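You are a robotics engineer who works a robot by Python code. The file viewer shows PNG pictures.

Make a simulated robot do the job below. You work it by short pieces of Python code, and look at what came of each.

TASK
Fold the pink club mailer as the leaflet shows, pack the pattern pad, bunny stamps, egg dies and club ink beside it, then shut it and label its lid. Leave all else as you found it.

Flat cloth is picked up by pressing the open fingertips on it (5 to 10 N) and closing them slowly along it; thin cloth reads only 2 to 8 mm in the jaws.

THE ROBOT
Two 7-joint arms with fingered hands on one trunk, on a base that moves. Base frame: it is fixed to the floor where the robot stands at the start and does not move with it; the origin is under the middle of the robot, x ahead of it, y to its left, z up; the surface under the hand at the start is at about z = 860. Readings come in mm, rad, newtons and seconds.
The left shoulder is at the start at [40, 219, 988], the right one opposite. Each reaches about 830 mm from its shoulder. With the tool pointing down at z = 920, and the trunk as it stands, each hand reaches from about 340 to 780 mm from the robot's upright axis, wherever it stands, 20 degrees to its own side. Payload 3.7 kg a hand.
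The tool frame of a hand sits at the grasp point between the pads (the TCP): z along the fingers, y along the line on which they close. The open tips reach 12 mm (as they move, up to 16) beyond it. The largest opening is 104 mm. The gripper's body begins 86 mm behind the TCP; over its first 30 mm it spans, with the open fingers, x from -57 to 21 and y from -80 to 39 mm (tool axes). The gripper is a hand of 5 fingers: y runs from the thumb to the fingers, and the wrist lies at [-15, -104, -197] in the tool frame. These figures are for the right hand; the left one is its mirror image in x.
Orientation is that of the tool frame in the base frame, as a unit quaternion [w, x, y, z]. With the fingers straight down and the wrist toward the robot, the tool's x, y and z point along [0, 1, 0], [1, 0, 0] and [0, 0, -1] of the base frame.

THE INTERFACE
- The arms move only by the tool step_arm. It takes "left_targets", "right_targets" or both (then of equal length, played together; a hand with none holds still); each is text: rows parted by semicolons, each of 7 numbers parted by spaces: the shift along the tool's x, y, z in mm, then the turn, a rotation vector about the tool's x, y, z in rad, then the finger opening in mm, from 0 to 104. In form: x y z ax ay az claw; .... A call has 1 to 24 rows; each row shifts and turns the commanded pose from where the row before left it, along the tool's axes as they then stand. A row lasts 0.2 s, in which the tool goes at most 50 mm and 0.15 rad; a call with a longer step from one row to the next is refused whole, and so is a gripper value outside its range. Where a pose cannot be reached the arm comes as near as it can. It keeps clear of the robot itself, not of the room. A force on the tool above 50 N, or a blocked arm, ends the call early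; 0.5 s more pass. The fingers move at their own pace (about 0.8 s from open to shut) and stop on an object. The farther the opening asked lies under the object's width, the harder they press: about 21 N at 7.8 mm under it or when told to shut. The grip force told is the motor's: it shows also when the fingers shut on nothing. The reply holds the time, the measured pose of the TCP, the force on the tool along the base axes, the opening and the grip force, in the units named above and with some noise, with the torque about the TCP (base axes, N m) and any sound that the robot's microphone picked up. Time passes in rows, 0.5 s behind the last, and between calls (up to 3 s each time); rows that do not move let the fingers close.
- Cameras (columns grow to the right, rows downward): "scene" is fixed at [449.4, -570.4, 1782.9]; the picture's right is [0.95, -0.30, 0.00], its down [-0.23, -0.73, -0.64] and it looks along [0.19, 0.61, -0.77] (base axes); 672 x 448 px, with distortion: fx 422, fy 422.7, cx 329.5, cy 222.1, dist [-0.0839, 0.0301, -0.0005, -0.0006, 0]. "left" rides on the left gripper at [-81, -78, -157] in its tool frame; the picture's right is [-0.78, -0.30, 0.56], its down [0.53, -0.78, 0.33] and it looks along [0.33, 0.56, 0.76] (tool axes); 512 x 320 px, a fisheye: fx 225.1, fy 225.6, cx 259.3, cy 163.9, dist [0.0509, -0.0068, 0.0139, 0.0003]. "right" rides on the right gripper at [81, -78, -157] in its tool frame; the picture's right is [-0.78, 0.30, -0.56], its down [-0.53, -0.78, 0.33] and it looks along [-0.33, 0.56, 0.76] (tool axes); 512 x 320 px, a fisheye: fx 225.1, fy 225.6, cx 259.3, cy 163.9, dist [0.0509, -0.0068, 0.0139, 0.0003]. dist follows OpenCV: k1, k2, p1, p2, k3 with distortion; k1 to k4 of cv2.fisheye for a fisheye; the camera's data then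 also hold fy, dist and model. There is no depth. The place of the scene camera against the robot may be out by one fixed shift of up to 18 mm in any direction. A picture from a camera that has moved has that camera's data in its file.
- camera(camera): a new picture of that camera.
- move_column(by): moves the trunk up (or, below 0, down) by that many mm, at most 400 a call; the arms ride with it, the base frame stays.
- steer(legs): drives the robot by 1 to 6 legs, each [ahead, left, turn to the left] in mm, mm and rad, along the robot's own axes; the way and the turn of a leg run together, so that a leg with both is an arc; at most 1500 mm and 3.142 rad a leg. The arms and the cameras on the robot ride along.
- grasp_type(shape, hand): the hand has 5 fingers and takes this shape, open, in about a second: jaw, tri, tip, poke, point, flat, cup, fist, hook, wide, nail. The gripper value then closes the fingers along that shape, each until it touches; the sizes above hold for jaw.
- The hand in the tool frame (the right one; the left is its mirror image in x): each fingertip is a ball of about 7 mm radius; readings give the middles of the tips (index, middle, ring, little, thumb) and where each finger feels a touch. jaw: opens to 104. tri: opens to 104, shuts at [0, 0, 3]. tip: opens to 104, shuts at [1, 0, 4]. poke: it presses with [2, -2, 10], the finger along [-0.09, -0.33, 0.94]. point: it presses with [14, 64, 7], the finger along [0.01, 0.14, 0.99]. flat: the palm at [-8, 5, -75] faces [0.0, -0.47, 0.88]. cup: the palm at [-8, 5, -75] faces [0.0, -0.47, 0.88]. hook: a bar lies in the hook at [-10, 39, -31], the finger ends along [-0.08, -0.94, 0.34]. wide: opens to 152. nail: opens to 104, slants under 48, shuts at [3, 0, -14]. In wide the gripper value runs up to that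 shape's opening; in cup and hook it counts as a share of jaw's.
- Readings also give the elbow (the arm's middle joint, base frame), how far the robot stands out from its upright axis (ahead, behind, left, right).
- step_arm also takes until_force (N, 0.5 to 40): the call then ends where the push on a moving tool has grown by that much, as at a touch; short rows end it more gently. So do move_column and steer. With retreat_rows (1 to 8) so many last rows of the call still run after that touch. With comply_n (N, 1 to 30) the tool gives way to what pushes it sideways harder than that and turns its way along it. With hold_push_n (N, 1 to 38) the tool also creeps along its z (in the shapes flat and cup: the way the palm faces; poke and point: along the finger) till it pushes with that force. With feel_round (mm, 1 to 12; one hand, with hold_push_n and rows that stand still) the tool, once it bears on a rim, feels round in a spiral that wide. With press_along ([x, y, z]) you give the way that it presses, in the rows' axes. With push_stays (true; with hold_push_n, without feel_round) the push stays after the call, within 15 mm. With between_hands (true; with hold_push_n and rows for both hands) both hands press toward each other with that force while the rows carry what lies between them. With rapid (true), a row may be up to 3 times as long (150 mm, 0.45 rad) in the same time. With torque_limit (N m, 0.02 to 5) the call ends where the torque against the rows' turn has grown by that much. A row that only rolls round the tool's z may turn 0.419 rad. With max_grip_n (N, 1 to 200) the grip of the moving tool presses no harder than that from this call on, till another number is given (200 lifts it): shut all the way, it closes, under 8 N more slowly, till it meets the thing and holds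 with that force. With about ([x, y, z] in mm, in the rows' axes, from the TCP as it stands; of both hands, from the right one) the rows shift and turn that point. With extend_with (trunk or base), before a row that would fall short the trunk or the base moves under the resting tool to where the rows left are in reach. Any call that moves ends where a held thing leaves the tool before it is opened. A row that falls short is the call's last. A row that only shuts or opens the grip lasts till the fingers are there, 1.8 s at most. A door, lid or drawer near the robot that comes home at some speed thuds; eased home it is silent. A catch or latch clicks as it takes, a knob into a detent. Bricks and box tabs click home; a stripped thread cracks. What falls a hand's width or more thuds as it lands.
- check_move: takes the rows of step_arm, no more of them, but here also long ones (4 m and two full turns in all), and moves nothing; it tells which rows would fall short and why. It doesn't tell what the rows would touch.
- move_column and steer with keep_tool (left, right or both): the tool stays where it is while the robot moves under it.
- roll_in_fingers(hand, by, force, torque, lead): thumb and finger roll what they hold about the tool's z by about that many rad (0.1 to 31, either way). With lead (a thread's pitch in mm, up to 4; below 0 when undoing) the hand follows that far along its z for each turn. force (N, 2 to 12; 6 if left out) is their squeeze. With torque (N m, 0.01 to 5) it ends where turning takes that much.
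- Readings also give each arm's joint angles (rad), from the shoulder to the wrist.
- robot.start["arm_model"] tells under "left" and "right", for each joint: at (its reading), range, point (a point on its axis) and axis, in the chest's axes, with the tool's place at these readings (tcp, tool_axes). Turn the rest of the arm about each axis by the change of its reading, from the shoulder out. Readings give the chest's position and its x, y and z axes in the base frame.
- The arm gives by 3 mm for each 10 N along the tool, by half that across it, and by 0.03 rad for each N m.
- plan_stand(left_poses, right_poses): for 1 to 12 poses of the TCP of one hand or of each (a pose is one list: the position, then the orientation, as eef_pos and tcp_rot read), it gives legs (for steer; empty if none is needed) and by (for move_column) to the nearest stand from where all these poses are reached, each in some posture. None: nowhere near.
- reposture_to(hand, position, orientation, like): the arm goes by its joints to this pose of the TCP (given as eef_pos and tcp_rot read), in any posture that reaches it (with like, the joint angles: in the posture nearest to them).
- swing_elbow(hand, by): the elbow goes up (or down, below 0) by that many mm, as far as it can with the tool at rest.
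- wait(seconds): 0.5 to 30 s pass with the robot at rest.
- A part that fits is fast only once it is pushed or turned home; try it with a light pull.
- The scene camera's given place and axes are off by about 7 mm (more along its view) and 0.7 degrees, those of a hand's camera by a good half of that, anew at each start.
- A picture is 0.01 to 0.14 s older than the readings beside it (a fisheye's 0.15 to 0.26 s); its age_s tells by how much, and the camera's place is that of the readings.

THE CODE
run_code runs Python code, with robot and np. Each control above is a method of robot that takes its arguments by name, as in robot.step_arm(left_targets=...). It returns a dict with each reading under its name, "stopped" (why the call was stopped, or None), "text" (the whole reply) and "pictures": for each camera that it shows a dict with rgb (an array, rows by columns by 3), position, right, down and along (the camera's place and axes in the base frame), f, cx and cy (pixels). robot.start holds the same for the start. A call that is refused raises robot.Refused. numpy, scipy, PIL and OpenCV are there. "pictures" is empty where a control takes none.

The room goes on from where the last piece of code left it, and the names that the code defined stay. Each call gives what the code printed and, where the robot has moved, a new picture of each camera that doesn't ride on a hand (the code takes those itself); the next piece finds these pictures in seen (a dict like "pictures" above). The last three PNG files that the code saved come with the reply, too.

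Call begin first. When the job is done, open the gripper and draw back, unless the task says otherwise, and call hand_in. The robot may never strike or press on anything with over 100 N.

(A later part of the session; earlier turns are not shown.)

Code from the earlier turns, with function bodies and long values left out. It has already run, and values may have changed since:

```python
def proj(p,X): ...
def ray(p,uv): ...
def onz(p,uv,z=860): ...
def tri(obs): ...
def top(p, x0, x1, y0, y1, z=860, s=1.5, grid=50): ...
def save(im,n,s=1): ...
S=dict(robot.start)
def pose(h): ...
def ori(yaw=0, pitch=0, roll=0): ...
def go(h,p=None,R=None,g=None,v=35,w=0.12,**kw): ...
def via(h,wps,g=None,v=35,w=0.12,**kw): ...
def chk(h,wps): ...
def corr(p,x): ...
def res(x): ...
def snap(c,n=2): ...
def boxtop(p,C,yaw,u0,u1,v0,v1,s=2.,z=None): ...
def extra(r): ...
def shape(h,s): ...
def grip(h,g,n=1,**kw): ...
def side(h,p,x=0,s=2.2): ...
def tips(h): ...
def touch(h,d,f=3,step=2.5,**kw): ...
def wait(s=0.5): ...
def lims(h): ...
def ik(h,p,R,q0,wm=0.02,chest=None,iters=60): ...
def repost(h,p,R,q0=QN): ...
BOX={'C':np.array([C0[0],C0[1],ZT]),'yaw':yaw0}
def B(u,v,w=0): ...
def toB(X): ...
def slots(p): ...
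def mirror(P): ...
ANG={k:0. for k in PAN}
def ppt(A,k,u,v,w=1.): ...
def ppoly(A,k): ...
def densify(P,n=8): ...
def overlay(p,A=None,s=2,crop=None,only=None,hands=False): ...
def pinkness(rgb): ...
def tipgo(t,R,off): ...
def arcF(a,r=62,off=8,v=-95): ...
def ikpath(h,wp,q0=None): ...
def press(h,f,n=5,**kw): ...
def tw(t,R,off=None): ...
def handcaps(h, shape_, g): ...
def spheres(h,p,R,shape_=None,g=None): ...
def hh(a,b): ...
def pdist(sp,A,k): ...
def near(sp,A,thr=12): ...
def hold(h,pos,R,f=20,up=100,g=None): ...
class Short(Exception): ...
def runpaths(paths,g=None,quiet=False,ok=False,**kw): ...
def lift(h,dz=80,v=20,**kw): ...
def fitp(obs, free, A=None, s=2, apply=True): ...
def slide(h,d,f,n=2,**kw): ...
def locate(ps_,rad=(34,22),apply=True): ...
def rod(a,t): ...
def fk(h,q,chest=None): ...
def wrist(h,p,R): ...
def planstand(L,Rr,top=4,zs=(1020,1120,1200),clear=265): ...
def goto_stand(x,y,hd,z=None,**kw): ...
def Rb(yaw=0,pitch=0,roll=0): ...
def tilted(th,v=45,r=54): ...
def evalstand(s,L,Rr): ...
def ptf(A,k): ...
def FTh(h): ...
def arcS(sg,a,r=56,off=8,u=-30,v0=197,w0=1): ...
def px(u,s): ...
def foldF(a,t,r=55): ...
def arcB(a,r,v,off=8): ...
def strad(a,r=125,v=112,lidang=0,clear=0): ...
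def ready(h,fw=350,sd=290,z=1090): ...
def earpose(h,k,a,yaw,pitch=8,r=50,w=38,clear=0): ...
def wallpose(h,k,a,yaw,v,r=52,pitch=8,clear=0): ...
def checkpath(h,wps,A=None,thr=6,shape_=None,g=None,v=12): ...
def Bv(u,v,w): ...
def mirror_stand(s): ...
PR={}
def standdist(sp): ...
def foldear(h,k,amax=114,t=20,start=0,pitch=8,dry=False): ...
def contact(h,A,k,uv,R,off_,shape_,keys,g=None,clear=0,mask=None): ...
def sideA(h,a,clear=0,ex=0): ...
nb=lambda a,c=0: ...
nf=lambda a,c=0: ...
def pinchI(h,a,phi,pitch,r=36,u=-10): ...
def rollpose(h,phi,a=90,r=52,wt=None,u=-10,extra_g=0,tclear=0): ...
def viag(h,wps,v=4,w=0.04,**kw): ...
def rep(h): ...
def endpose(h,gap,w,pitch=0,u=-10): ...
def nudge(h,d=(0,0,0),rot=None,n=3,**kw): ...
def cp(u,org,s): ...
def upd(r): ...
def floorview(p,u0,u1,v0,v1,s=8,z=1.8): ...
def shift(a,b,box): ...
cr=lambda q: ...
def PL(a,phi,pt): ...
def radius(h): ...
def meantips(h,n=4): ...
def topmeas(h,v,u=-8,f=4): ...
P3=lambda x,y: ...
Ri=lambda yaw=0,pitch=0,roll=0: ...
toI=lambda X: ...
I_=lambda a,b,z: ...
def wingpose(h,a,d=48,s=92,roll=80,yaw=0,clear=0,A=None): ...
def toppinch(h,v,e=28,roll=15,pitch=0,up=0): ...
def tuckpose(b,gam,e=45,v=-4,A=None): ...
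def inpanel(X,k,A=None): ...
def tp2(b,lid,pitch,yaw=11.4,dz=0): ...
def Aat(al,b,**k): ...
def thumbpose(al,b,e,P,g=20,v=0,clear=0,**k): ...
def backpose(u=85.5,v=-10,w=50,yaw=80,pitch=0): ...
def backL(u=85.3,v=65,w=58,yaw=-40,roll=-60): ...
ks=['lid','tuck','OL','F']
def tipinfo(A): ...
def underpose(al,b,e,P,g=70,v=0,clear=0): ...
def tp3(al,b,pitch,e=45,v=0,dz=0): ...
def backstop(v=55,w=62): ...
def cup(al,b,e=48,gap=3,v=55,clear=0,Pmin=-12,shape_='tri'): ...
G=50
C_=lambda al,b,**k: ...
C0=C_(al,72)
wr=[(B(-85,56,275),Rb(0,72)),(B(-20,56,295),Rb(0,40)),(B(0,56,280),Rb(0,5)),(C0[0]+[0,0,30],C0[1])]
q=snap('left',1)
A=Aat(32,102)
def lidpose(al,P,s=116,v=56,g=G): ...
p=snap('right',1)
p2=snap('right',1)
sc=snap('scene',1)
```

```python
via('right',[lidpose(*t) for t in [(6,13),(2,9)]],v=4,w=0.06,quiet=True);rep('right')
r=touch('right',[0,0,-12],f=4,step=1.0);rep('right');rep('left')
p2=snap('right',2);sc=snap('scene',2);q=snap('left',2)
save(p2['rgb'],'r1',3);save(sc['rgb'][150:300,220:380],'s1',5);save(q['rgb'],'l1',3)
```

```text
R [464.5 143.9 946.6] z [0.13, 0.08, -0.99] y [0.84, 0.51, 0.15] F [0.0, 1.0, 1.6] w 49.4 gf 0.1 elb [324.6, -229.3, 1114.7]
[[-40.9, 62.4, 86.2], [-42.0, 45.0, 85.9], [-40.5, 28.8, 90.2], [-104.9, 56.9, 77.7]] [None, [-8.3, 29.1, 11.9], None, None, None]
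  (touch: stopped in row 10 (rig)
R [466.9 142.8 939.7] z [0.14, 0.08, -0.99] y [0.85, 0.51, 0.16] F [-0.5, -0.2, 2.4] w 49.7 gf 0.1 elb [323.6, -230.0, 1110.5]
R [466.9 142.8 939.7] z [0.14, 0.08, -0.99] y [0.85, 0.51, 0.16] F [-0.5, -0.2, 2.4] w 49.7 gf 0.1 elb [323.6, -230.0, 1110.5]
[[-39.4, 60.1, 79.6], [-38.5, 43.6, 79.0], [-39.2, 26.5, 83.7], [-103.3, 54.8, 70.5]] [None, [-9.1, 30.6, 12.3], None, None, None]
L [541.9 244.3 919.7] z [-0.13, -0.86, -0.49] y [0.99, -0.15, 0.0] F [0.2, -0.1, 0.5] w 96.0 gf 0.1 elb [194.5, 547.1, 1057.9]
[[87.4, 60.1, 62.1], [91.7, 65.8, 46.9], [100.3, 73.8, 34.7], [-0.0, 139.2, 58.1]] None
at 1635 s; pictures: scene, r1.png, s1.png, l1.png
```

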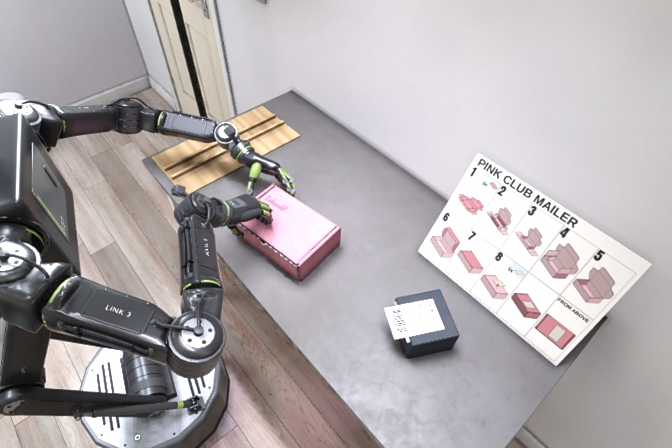

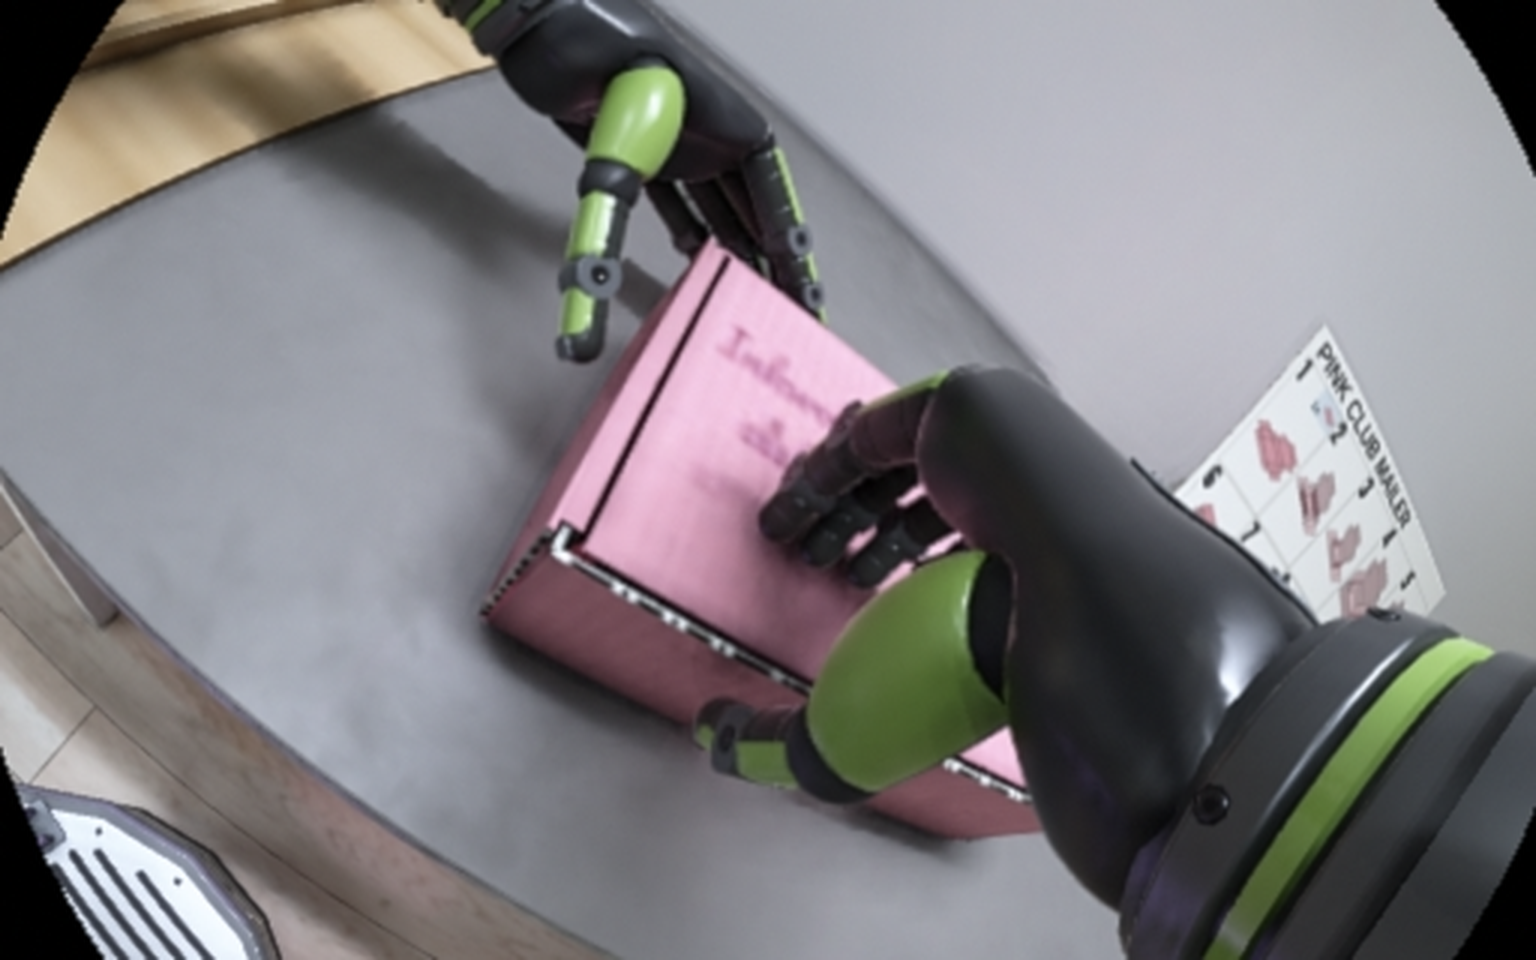

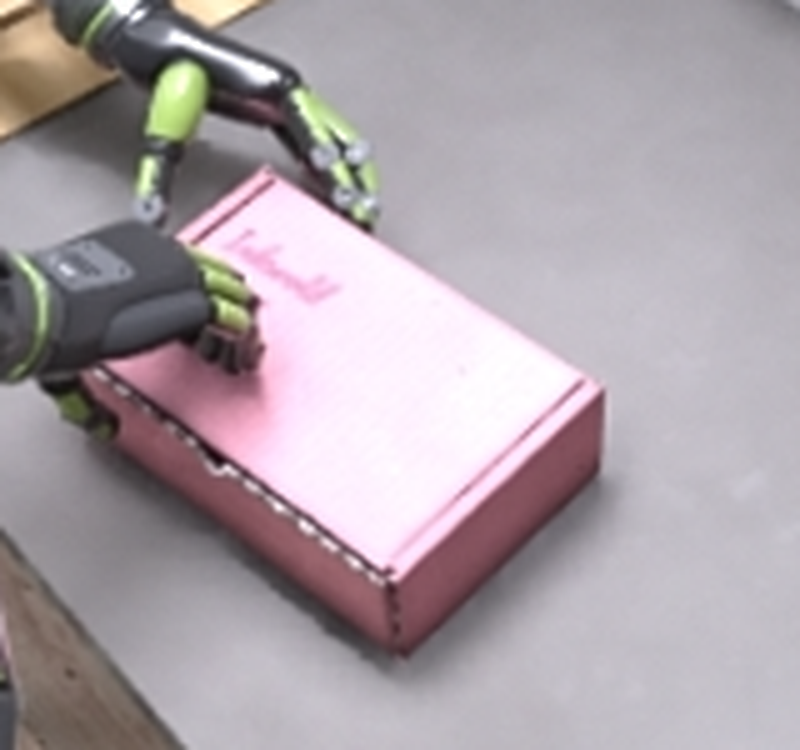

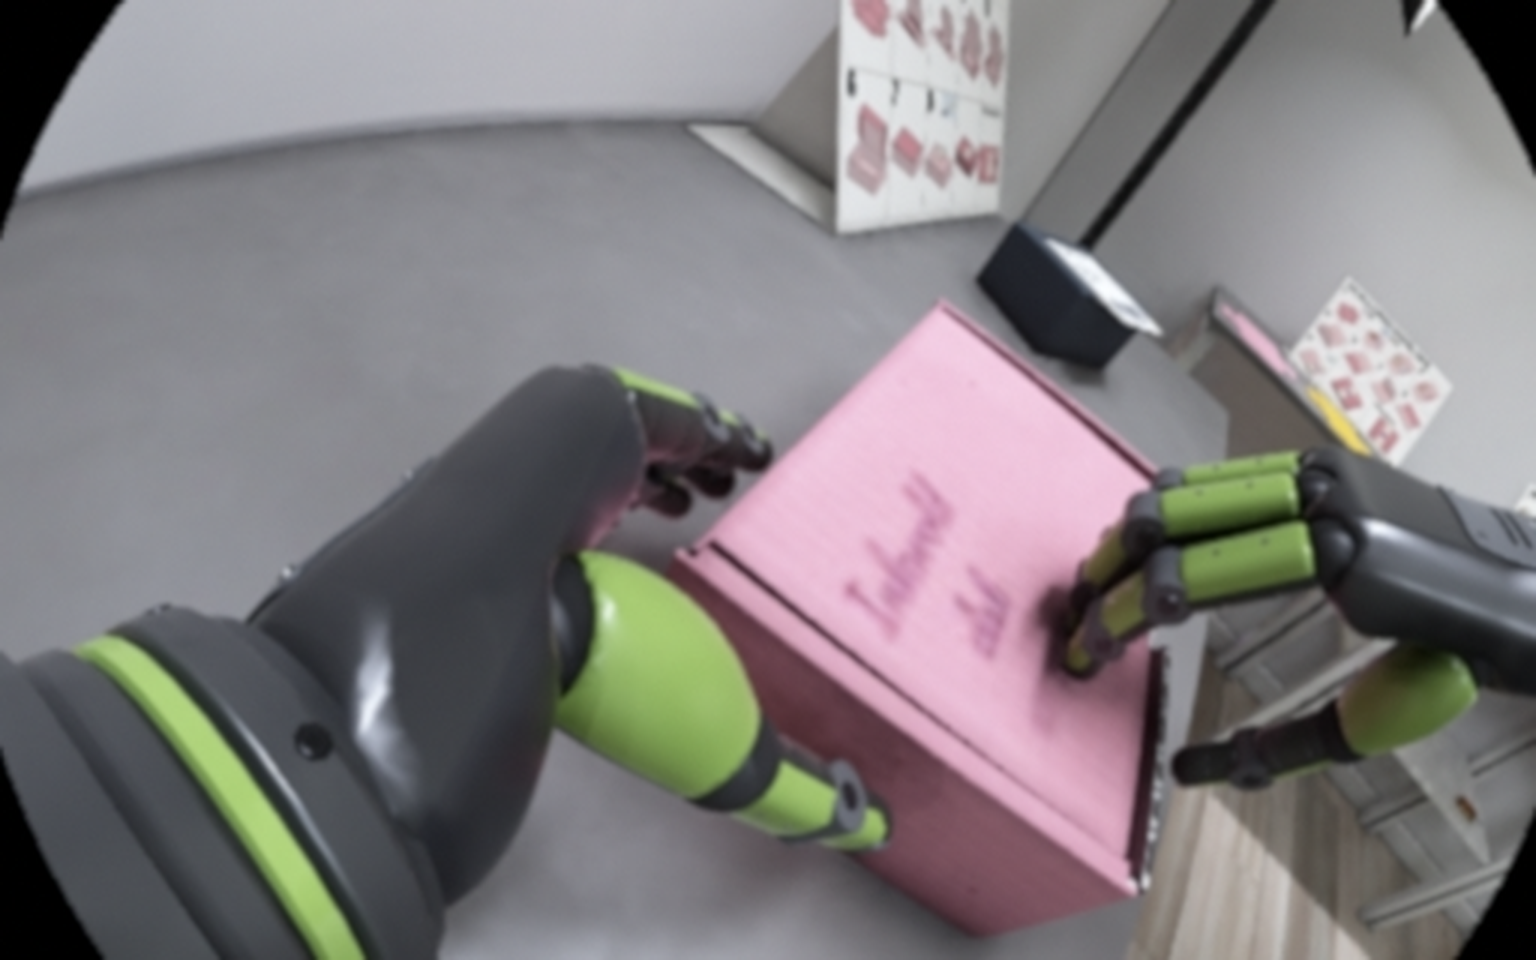

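```python
wait(30);rep('right')
pr,Rr=pose('right');go('right',pr+[0,0,5],Rr,v=1.5,quiet=True);wait(2);rep('right')
pr,Rr=pose('right');go('right',pr+[0,0,12],Rr,v=4,quiet=True);wait(3);rep('right')
q=snap('left',2);save(q['rgb'],'l1',3);p2=snap('right',2);save(p2['rgb'],'r1',3)
```

```text
R [466.9 143.7 938.2] z [0.14, 0.08, -0.99] y [0.85, 0.51, 0.16] F [-0.4, 0.4, 0.3] w 50.2 gf 0.1 elb [325.1, -230.8, 1113.5]
[[-38.9, 60.9, 78.1], [-38.5, 44.0, 79.4], [-38.7, 27.3, 82.1], [-102.9, 55.6, 69.1]] None
R [466.6 143.3 943.9] z [0.14, 0.08, -0.99] y [0.85, 0.51, 0.16] F [0.7, 0.1, -0.2] w 50.2 gf 0.0 elb [323.8, -230.4, 1113.0]
[[-39.4, 60.7, 83.8], [-38.9, 43.8, 85.1], [-39.1, 27.1, 87.8], [-103.4, 55.4, 74.8]] None
R [466.3 142.9 956.1] z [0.14, 0.08, -0.99] y [0.85, 0.51, 0.16] F [0.5, -0.6, 0.5] w 50.2 gf 0.1 elb [327.4, -228.1, 1120.2]
[[-39.8, 60.5, 96.0], [-39.4, 43.6, 97.3], [-39.6, 26.9, 100.0], [-103.8, 55.2, 87.0]] None
at 1675 s; pictures: scene, l1.png, r1.png
```

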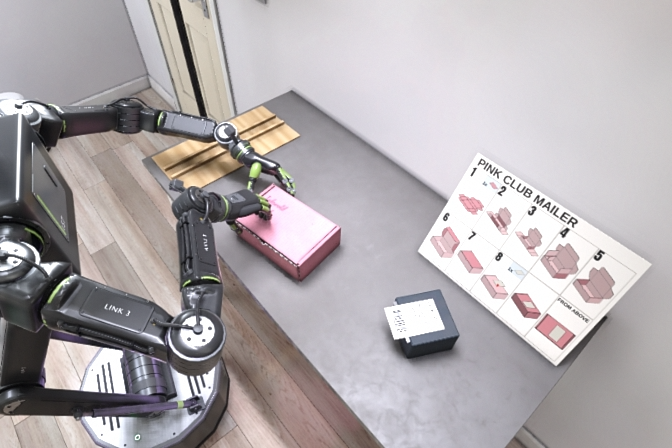

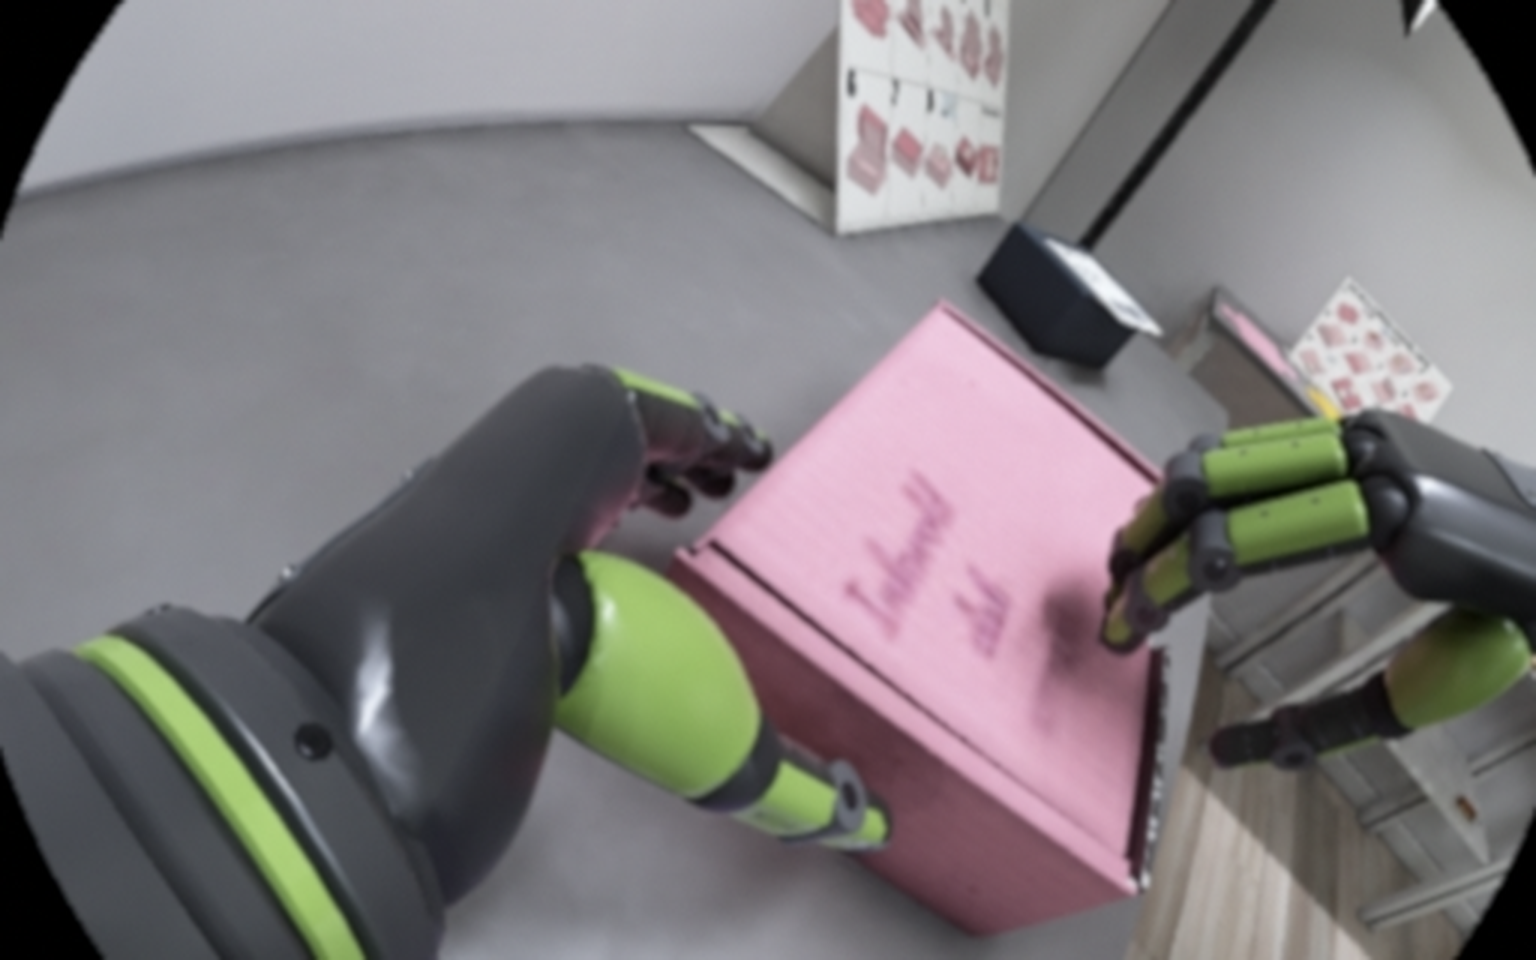

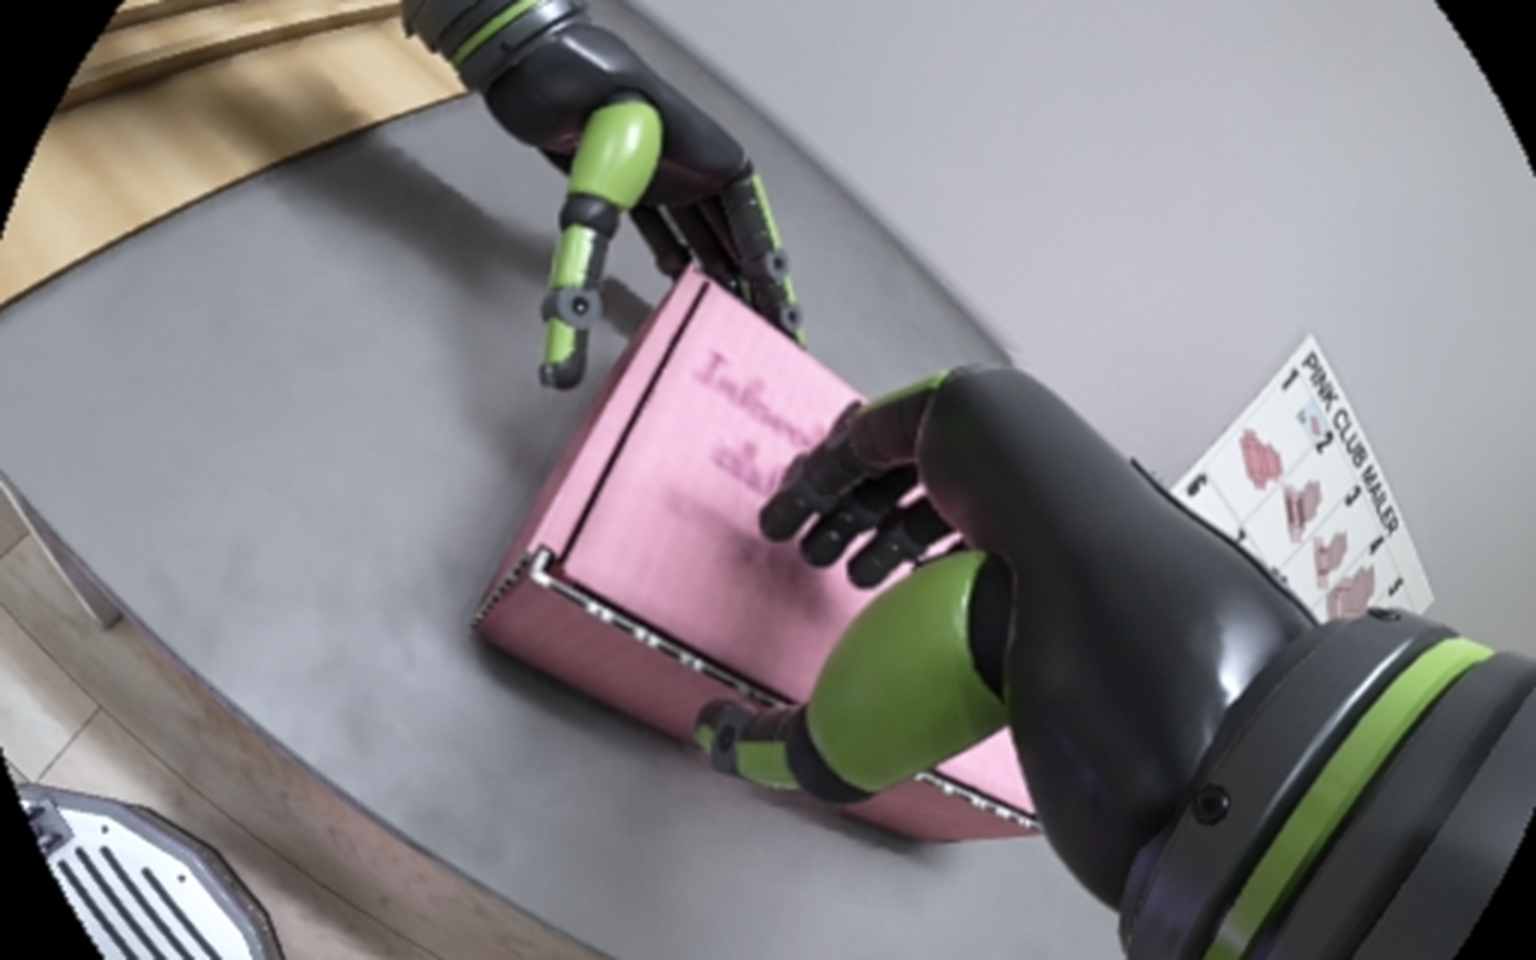

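```python
import inspect
ANG.update(Aat(-2,88))
print(ANG, BOX)
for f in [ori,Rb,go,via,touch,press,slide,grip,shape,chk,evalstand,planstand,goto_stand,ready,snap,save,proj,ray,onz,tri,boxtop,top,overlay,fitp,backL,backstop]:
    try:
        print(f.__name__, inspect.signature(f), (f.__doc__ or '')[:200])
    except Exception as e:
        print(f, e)
p=snap('scene'); save(p['rgb'],'s.png',2)
rep('left'); rep('right')
```

```text
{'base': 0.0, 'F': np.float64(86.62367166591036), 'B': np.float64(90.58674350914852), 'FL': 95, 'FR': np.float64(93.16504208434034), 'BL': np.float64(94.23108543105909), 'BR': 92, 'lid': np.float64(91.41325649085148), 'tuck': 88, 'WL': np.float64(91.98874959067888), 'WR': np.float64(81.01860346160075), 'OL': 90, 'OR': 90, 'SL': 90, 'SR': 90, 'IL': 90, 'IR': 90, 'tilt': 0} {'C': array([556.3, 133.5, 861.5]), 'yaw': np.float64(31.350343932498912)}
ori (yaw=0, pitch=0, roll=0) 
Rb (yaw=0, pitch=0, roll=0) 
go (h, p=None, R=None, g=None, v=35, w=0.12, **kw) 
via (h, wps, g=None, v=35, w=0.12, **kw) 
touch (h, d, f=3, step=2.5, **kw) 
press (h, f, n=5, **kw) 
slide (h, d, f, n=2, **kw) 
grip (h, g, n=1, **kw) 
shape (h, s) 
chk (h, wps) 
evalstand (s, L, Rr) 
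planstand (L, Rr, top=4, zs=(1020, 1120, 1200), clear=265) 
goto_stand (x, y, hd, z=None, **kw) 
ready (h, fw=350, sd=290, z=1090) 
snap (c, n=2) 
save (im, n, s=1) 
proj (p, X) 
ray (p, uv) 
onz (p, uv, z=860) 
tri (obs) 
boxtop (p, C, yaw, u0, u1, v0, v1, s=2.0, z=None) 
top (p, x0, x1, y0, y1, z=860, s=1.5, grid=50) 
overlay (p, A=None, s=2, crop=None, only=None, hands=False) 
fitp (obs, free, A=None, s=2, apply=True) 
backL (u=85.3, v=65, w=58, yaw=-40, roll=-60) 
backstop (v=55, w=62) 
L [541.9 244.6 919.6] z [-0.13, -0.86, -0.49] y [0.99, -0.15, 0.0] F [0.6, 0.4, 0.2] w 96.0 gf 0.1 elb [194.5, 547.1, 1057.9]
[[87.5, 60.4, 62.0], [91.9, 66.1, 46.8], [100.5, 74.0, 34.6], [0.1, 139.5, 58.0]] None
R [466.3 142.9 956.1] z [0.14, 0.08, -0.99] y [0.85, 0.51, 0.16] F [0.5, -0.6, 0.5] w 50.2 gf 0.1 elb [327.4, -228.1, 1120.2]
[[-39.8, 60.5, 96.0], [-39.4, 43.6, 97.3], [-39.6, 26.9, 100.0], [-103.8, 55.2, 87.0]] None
at 1677 s; pictures: s.png.png
```

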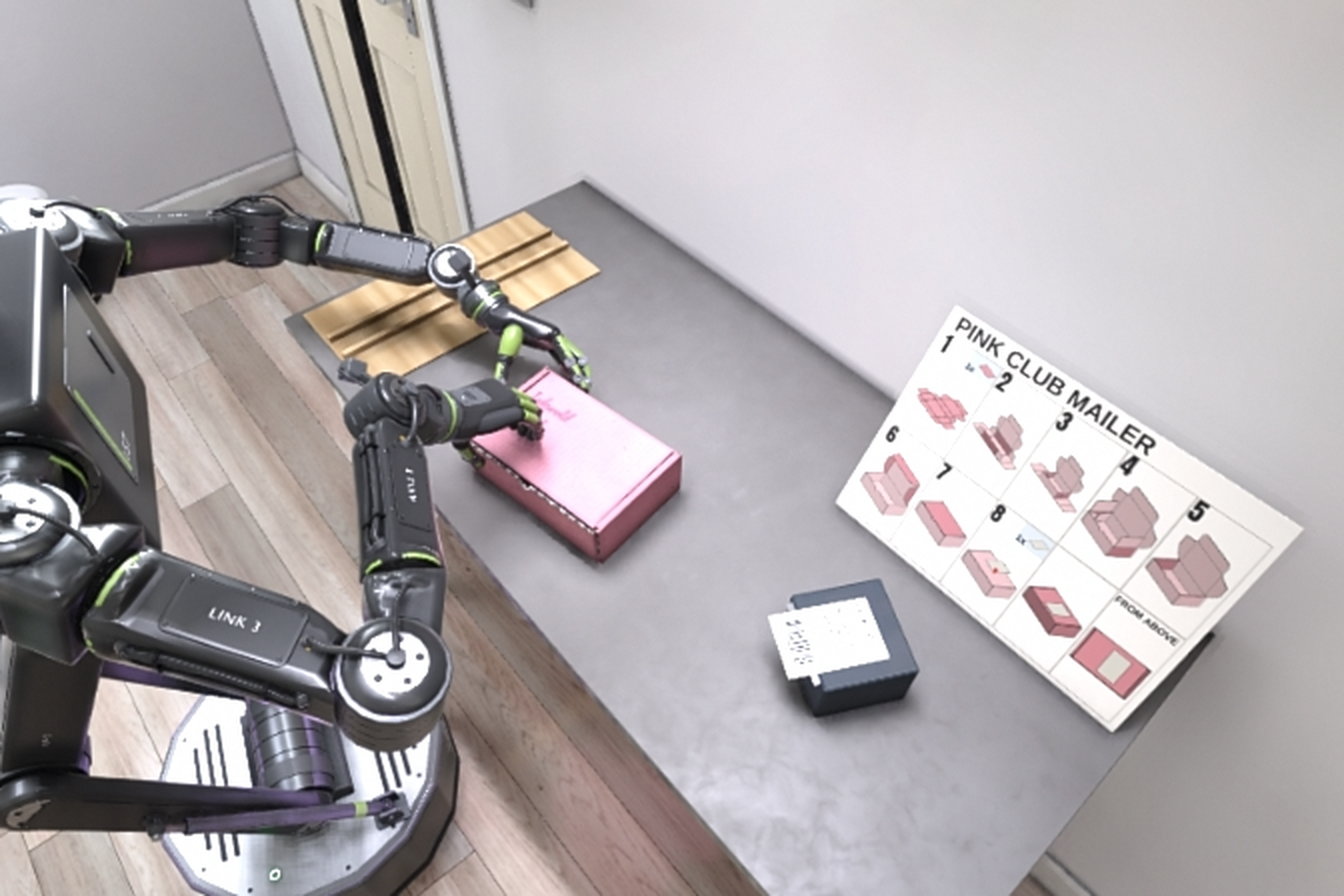

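```python
p=snap('scene',4)
im=p['rgb'][165:300,215:360]
save(im,'s',8)
r=snap('right'); save(r['rgb'],'r',2.5)
l=snap('left'); save(l['rgb'],'l',2.5)
```

```text
at 1680 s; pictures: s.png, r.png, l.png
```

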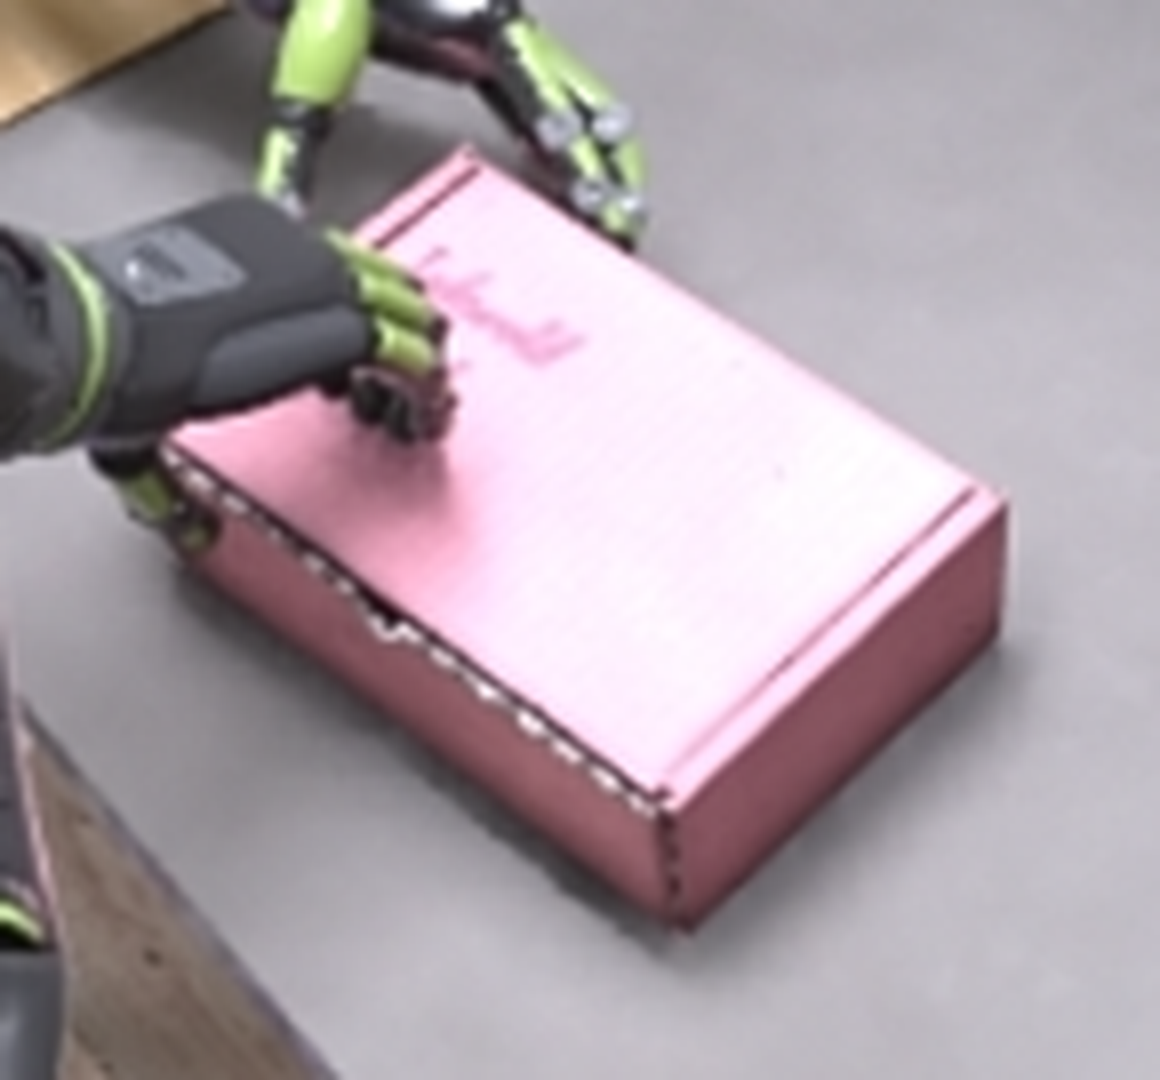

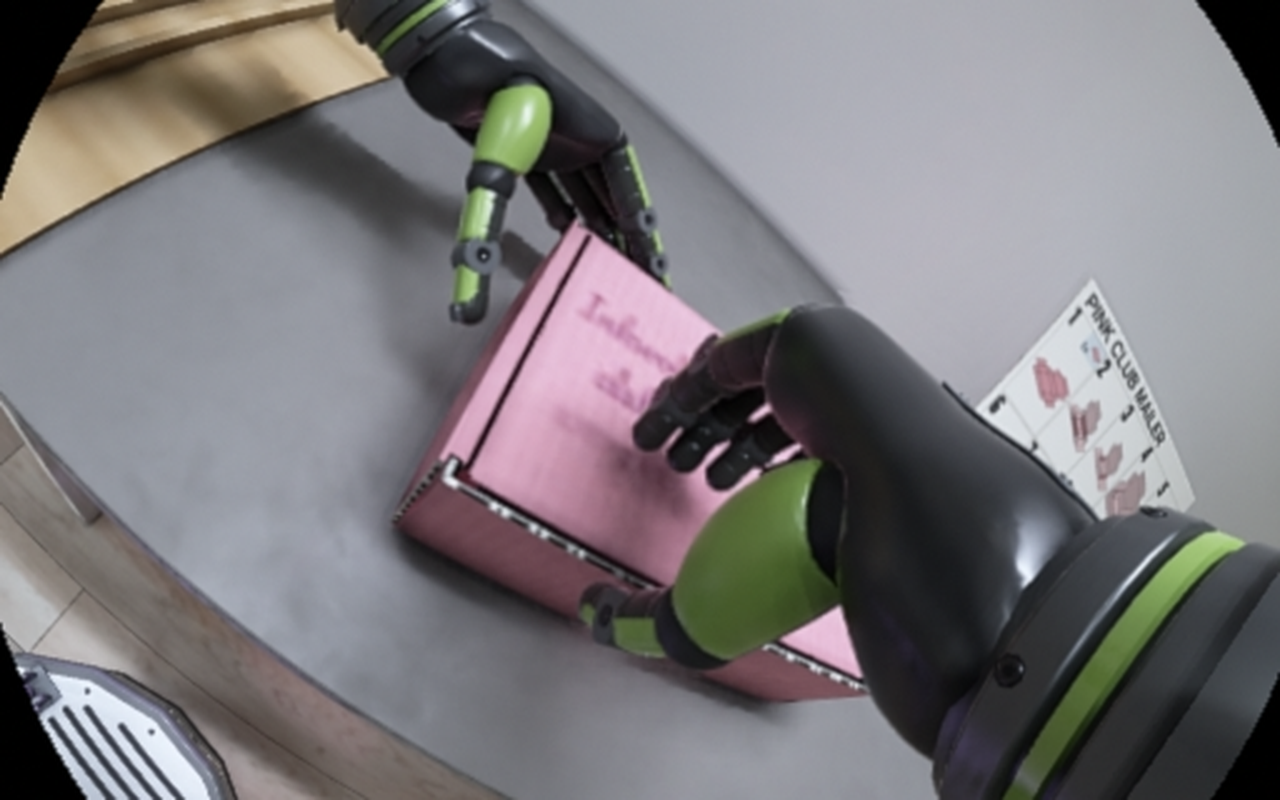

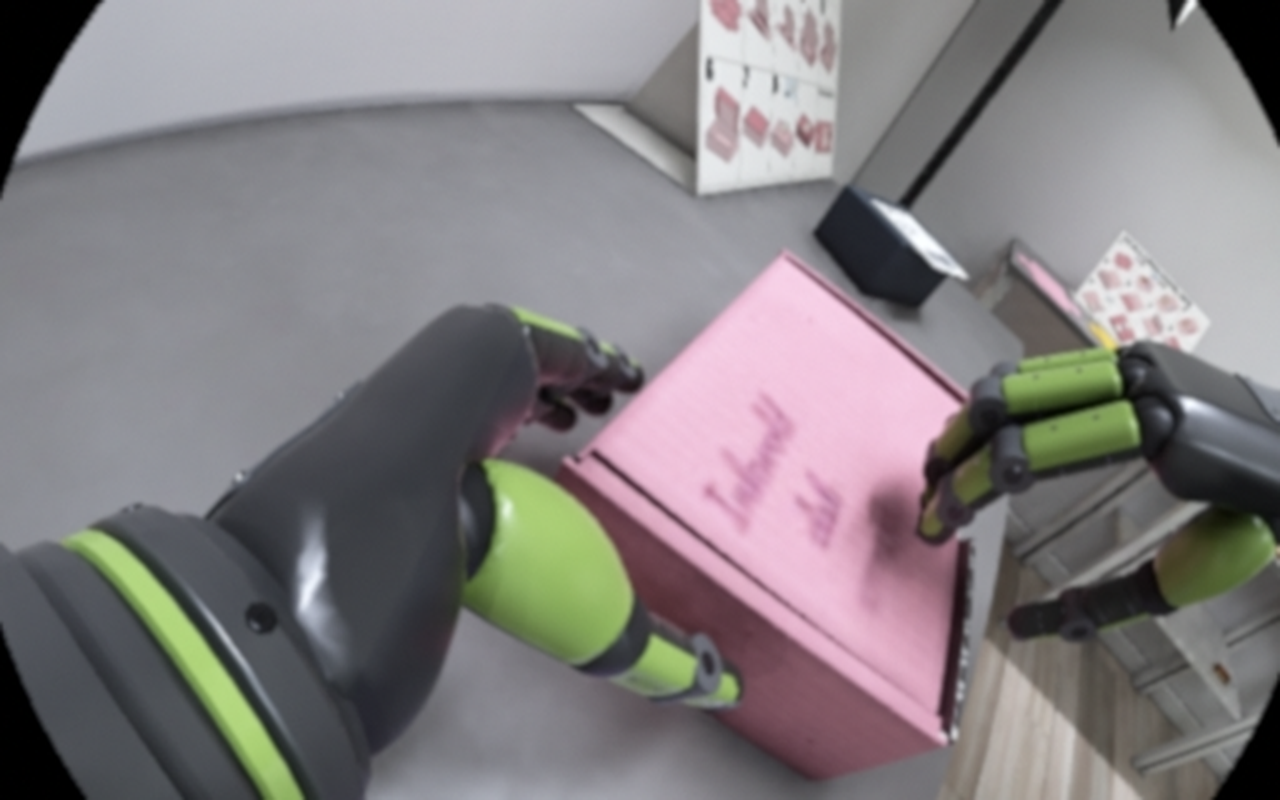

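```python
pR,RR=pose('right')
go('right',pR+np.array([-30,-20,90]),RR,v=40,w=0.12)
via('left',[backL(u=100,v=80,w=70),backL(u=115,v=150,w=120)],v=25)
pL,RL=pose('left')
go('left',pL+np.array([-40,60,90]),RL,v=40)
rep('left');rep('right')
print(PR)
```

```text
R [ 438.1  122.4 1046.6] z [0.14, 0.08, -0.99] y [0.85, 0.51, 0.16] F [-0.6, 0.2, -0.5] w 50.2 gf 0.0 elb [330.1, -244.7, 1169.9]
L [516.8 334.7 977.1] z [-0.13, -0.86, -0.5] y [0.99, -0.15, 0.01] F [0.8, -0.2, -0.1] w 96.0 gf 0.1 elb [154.8, 597.6, 1096.2]
L [ 478.8  396.8 1066.6] z [-0.13, -0.86, -0.5] y [0.99, -0.15, 0.0] F [0.5, -0.1, -0.2] w 96.0 gf 0.1 elb [108.6, 639.9, 1135.7]
L [ 478.8  396.8 1066.6] z [-0.13, -0.86, -0.5] y [0.99, -0.15, 0.0] F [0.5, -0.1, -0.2] w 96.0 gf 0.1 elb [108.6, 639.9, 1135.7]
[[112.9, 223.3, 209.1], [117.4, 229.1, 193.9], [126.1, 237.1, 181.9], [25.3, 302.1, 204.9]] None
R [ 438.3  122.9 1047.2] z [0.14, 0.08, -0.99] y [0.85, 0.51, 0.16] F [0.4, 0.0, 0.6] w 50.2 gf 0.0 elb [330.2, -248.7, 1171.5]
[[-74.1, 58.0, 187.0], [-73.7, 41.1, 188.3], [-73.9, 24.4, 191.0], [-138.2, 52.7, 178.1]] None
{'topFL': array([ 843.6, -174.2,  941.2]), 'topFR': array([ 835.6, -286.9,  936.9]), 'labFL': array([ 817.1, -191.3,  943.1]), 'labFR': array([ 811.6, -265.5,  939.4]), 'labNL': array([ 707. , -178.6,  940.4]), 'labNR': array([ 700.8, -255.4,  936.5])}
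at 1687 s; pictures: scene
```

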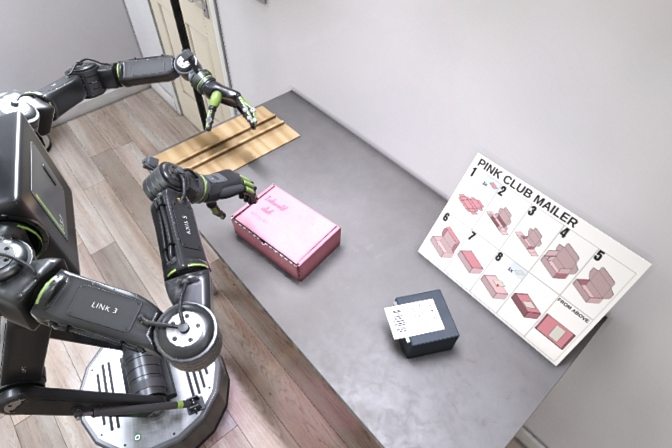

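```python
LN=(PR['labNL']+PR['labNR'])/2; LF=(PR['labFL']+PR['labFR'])/2
print(LN,LF)
Rr=[(LN+[-50,5,20],ori(-6,62)),(LN+[12,-1,0],ori(-6,62)),(LN+[-10,0,90],ori(-6,65)),(B(-45,-19,130),Rb(0,70)),(B(-45,-19,90),Rb(0,70)),(B(-45,-19,90),Rb(0,55))]
Ll=[(B(35,-19,80),Rb(-60,10)),(B(35,-19,80),Rb(-80,20)),(B(-20,-19,80),Rb(-60,10))]
s=planstand(Ll,Rr,top=6)
evalstand(s,Ll,Rr)
print(S['robot x, y, heading'],S['chest position'])
```

```text
[ 703.9 -217.   938.5] [ 814.3 -228.4  941.3]
(np.float64(0.4), np.float64(0.64), np.float64(0.77), -10, 10, 10, 1200)
(np.float64(0.39), np.float64(0.62), np.float64(0.78), -10, 130, 0, 1200)
(np.float64(0.38), np.float64(0.61), np.float64(0.76), -40, 90, 0, 1120)
(np.float64(0.33), np.float64(0.57), np.float64(0.81), -40, 130, 0, 1120)
(np.float64(0.33), np.float64(0.53), np.float64(0.67), 20, 90, 0, 1200)
(np.float64(0.32), np.float64(0.57), np.float64(0.84), -40, 10, 10, 1120)
(-10, 10, 10, 1200) clear 403 l0.78(q4 1.4) l0.80(q4 1.2) l0.84(q4 1.6) r0.68(q4 1.7) r0.80(q4 1.4) r0.86(q4 1.7) r0.68(q4 1.8) r0.79(q4 1.7) r0.64(q4 1.9)
[-7.1, 127.0, 0.14] [-5.8, 127.4, 1215.0]
at 1687 s; pictures: none, as the robot has not moved
```

```python
evalstand((10,30,8,1180),Ll,Rr)
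goto_stand(10,30,8,1180)
rep('right');rep('left')
wp=[(np.array([520,-60,1070.]),ori(10,35)),(np.array([640,-230,1040.]),ori(-6,55))]
ikpath('right',wp)
checkpath('right',wp)
via('right',wp,v=45,w=0.13)
shape('right','tri')
r=snap('right',3); save(r['rgb'],'r',2.5)
```

```text
(10, 30, 8, 1180) clear 377 l0.85(q4 1.5) l0.89(q4 1.4) l0.78(q4 1.7) r0.73(q4 1.8) r0.72(q4 1.5) r0.77(q4 1.7) r0.56(q4 1.9) r0.40(q4 1.8) r0.52(q4 2.0)
stand [2.4, 32.8, 0.138] [11.9, 33.3, 1184.9]
R [ 454.4   28.2 1046.9] z [0.14, 0.08, -0.99] y [0.85, 0.51, 0.16] F [-0.2, 0.4, -0.3] w 50.2 gf 0.0 elb [352.0, -338.9, 1156.2]
[[-109.7, -31.2, 186.7], [-109.2, -48.1, 188.0], [-109.4, -64.8, 190.7], [-173.7, -36.6, 177.8]] None
L [ 495.5  300.5 1066.7] z [-0.13, -0.86, -0.5] y [0.99, -0.15, 0.01] F [-0.2, 0.3, 0.4] w 96.0 gf 0.0 elb [132.0, 544.7, 1118.5]
[[77.1, 132.3, 209.3], [81.5, 138.1, 194.1], [90.2, 146.1, 182.1], [-10.5, 211.2, 204.9]] None
[ 520.  -60. 1070.] [1.05, 0.9, -1.05, 2.41, 0.21, -1.48, 1.22] err 0.0 0.0 m 0.1 [ 300.5 -389.4 1087.9]
[ 640. -230. 1040.] [0.39, 0.94, -0.48, 2.02, -0.4, -0.92, 1.31] err 0.0 0.0 m 0.49 [ 205.5 -416.1 1011.7]
  path: hands 231.4 {}
R [ 641.1 -232.7 1041. ] z [0.81, -0.08, -0.57] y [0.57, -0.06, 0.82] F [0.4, 0.1, 0.1] w 50.2 gf 0.0 elb [232.5, -447.5, 1115.6]
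at 1696 s; pictures: scene, r.png
```

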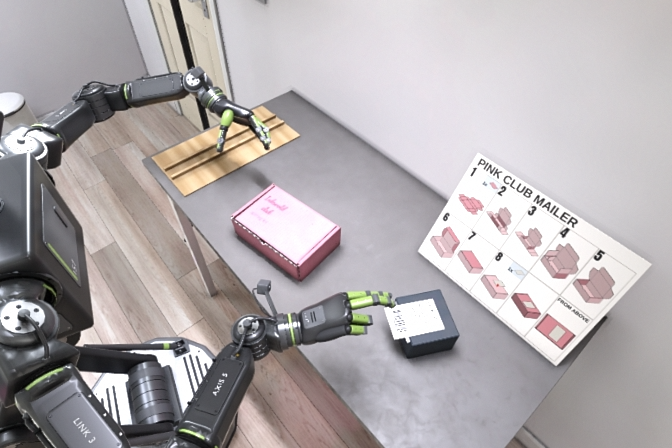

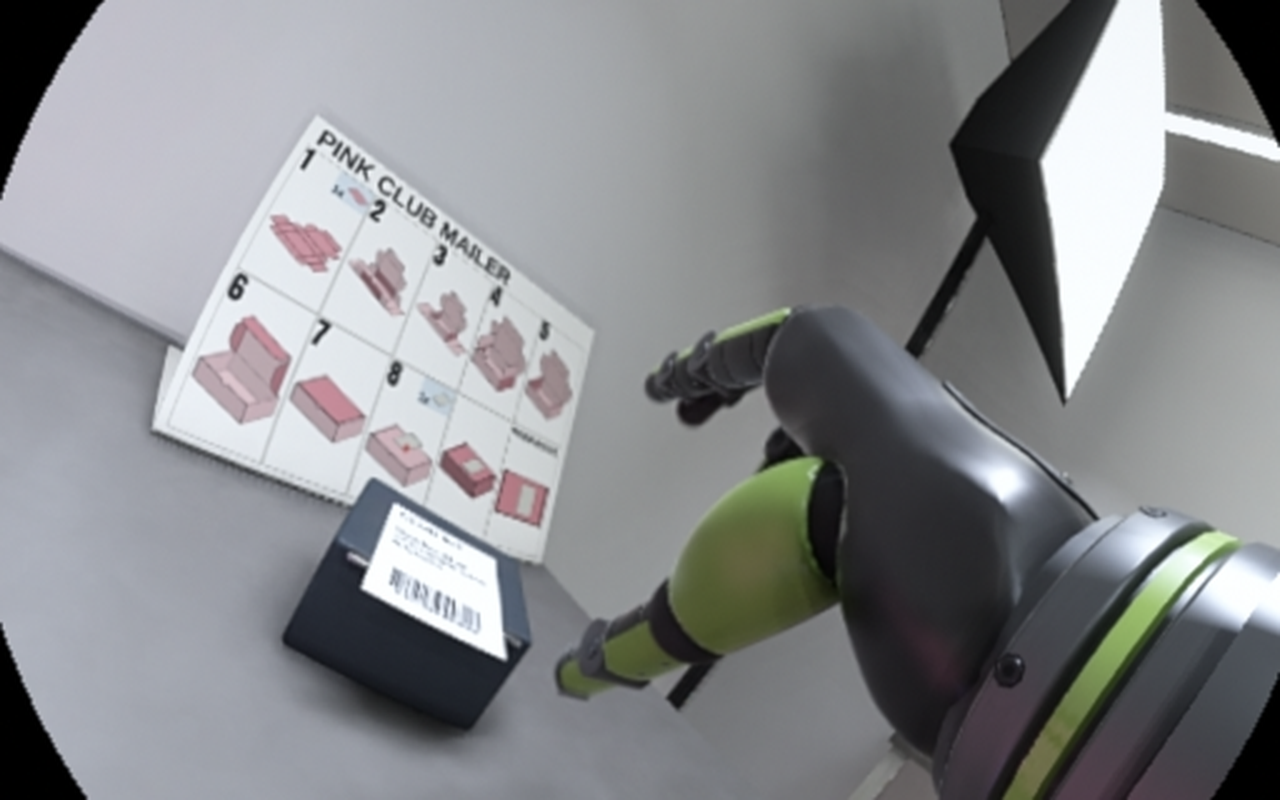

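```python
RL1=r
grip('right',60)
wp=[(np.array([700,-340,1050.]),ori(-6,58)),(np.array([770,-360,1010.]),ori(-4,60))]
ikpath('right',wp)
print([round(standdist(spheres('right',*w))) for w in wp])
via('right',wp,v=35,w=0.13)
wait(0.5)
RL2=snap('right',4); save(RL2['rgb'],'r',2.5)
p=snap('scene',6); SC2=p
save(p['rgb'][235:375,465:600],'s',8)
```

```text
[ 700. -340. 1050.] [0.48, 1.09, -0.49, 1.67, -0.47, -0.55, 1.57] err 0.0 0.0 m 0.84 [ 205.7 -442.6 1052.7]
[ 770. -360. 1010.] [0.56, 0.69, -0.18, 1.21, -0.49, -0.12, 1.16] err 0.0 0.0 m 1.09 [ 254.9 -357.9  984.6]
[81, 67]
R [ 768.5 -358.6 1009.2] z [0.87, -0.06, -0.5] y [0.5, -0.03, 0.87] F [0.5, -0.7, 0.0] w 58.3 gf 0.0 elb [263.1, -422.0, 1091.0]
at 1702 s; pictures: scene, r.png, s.png
```

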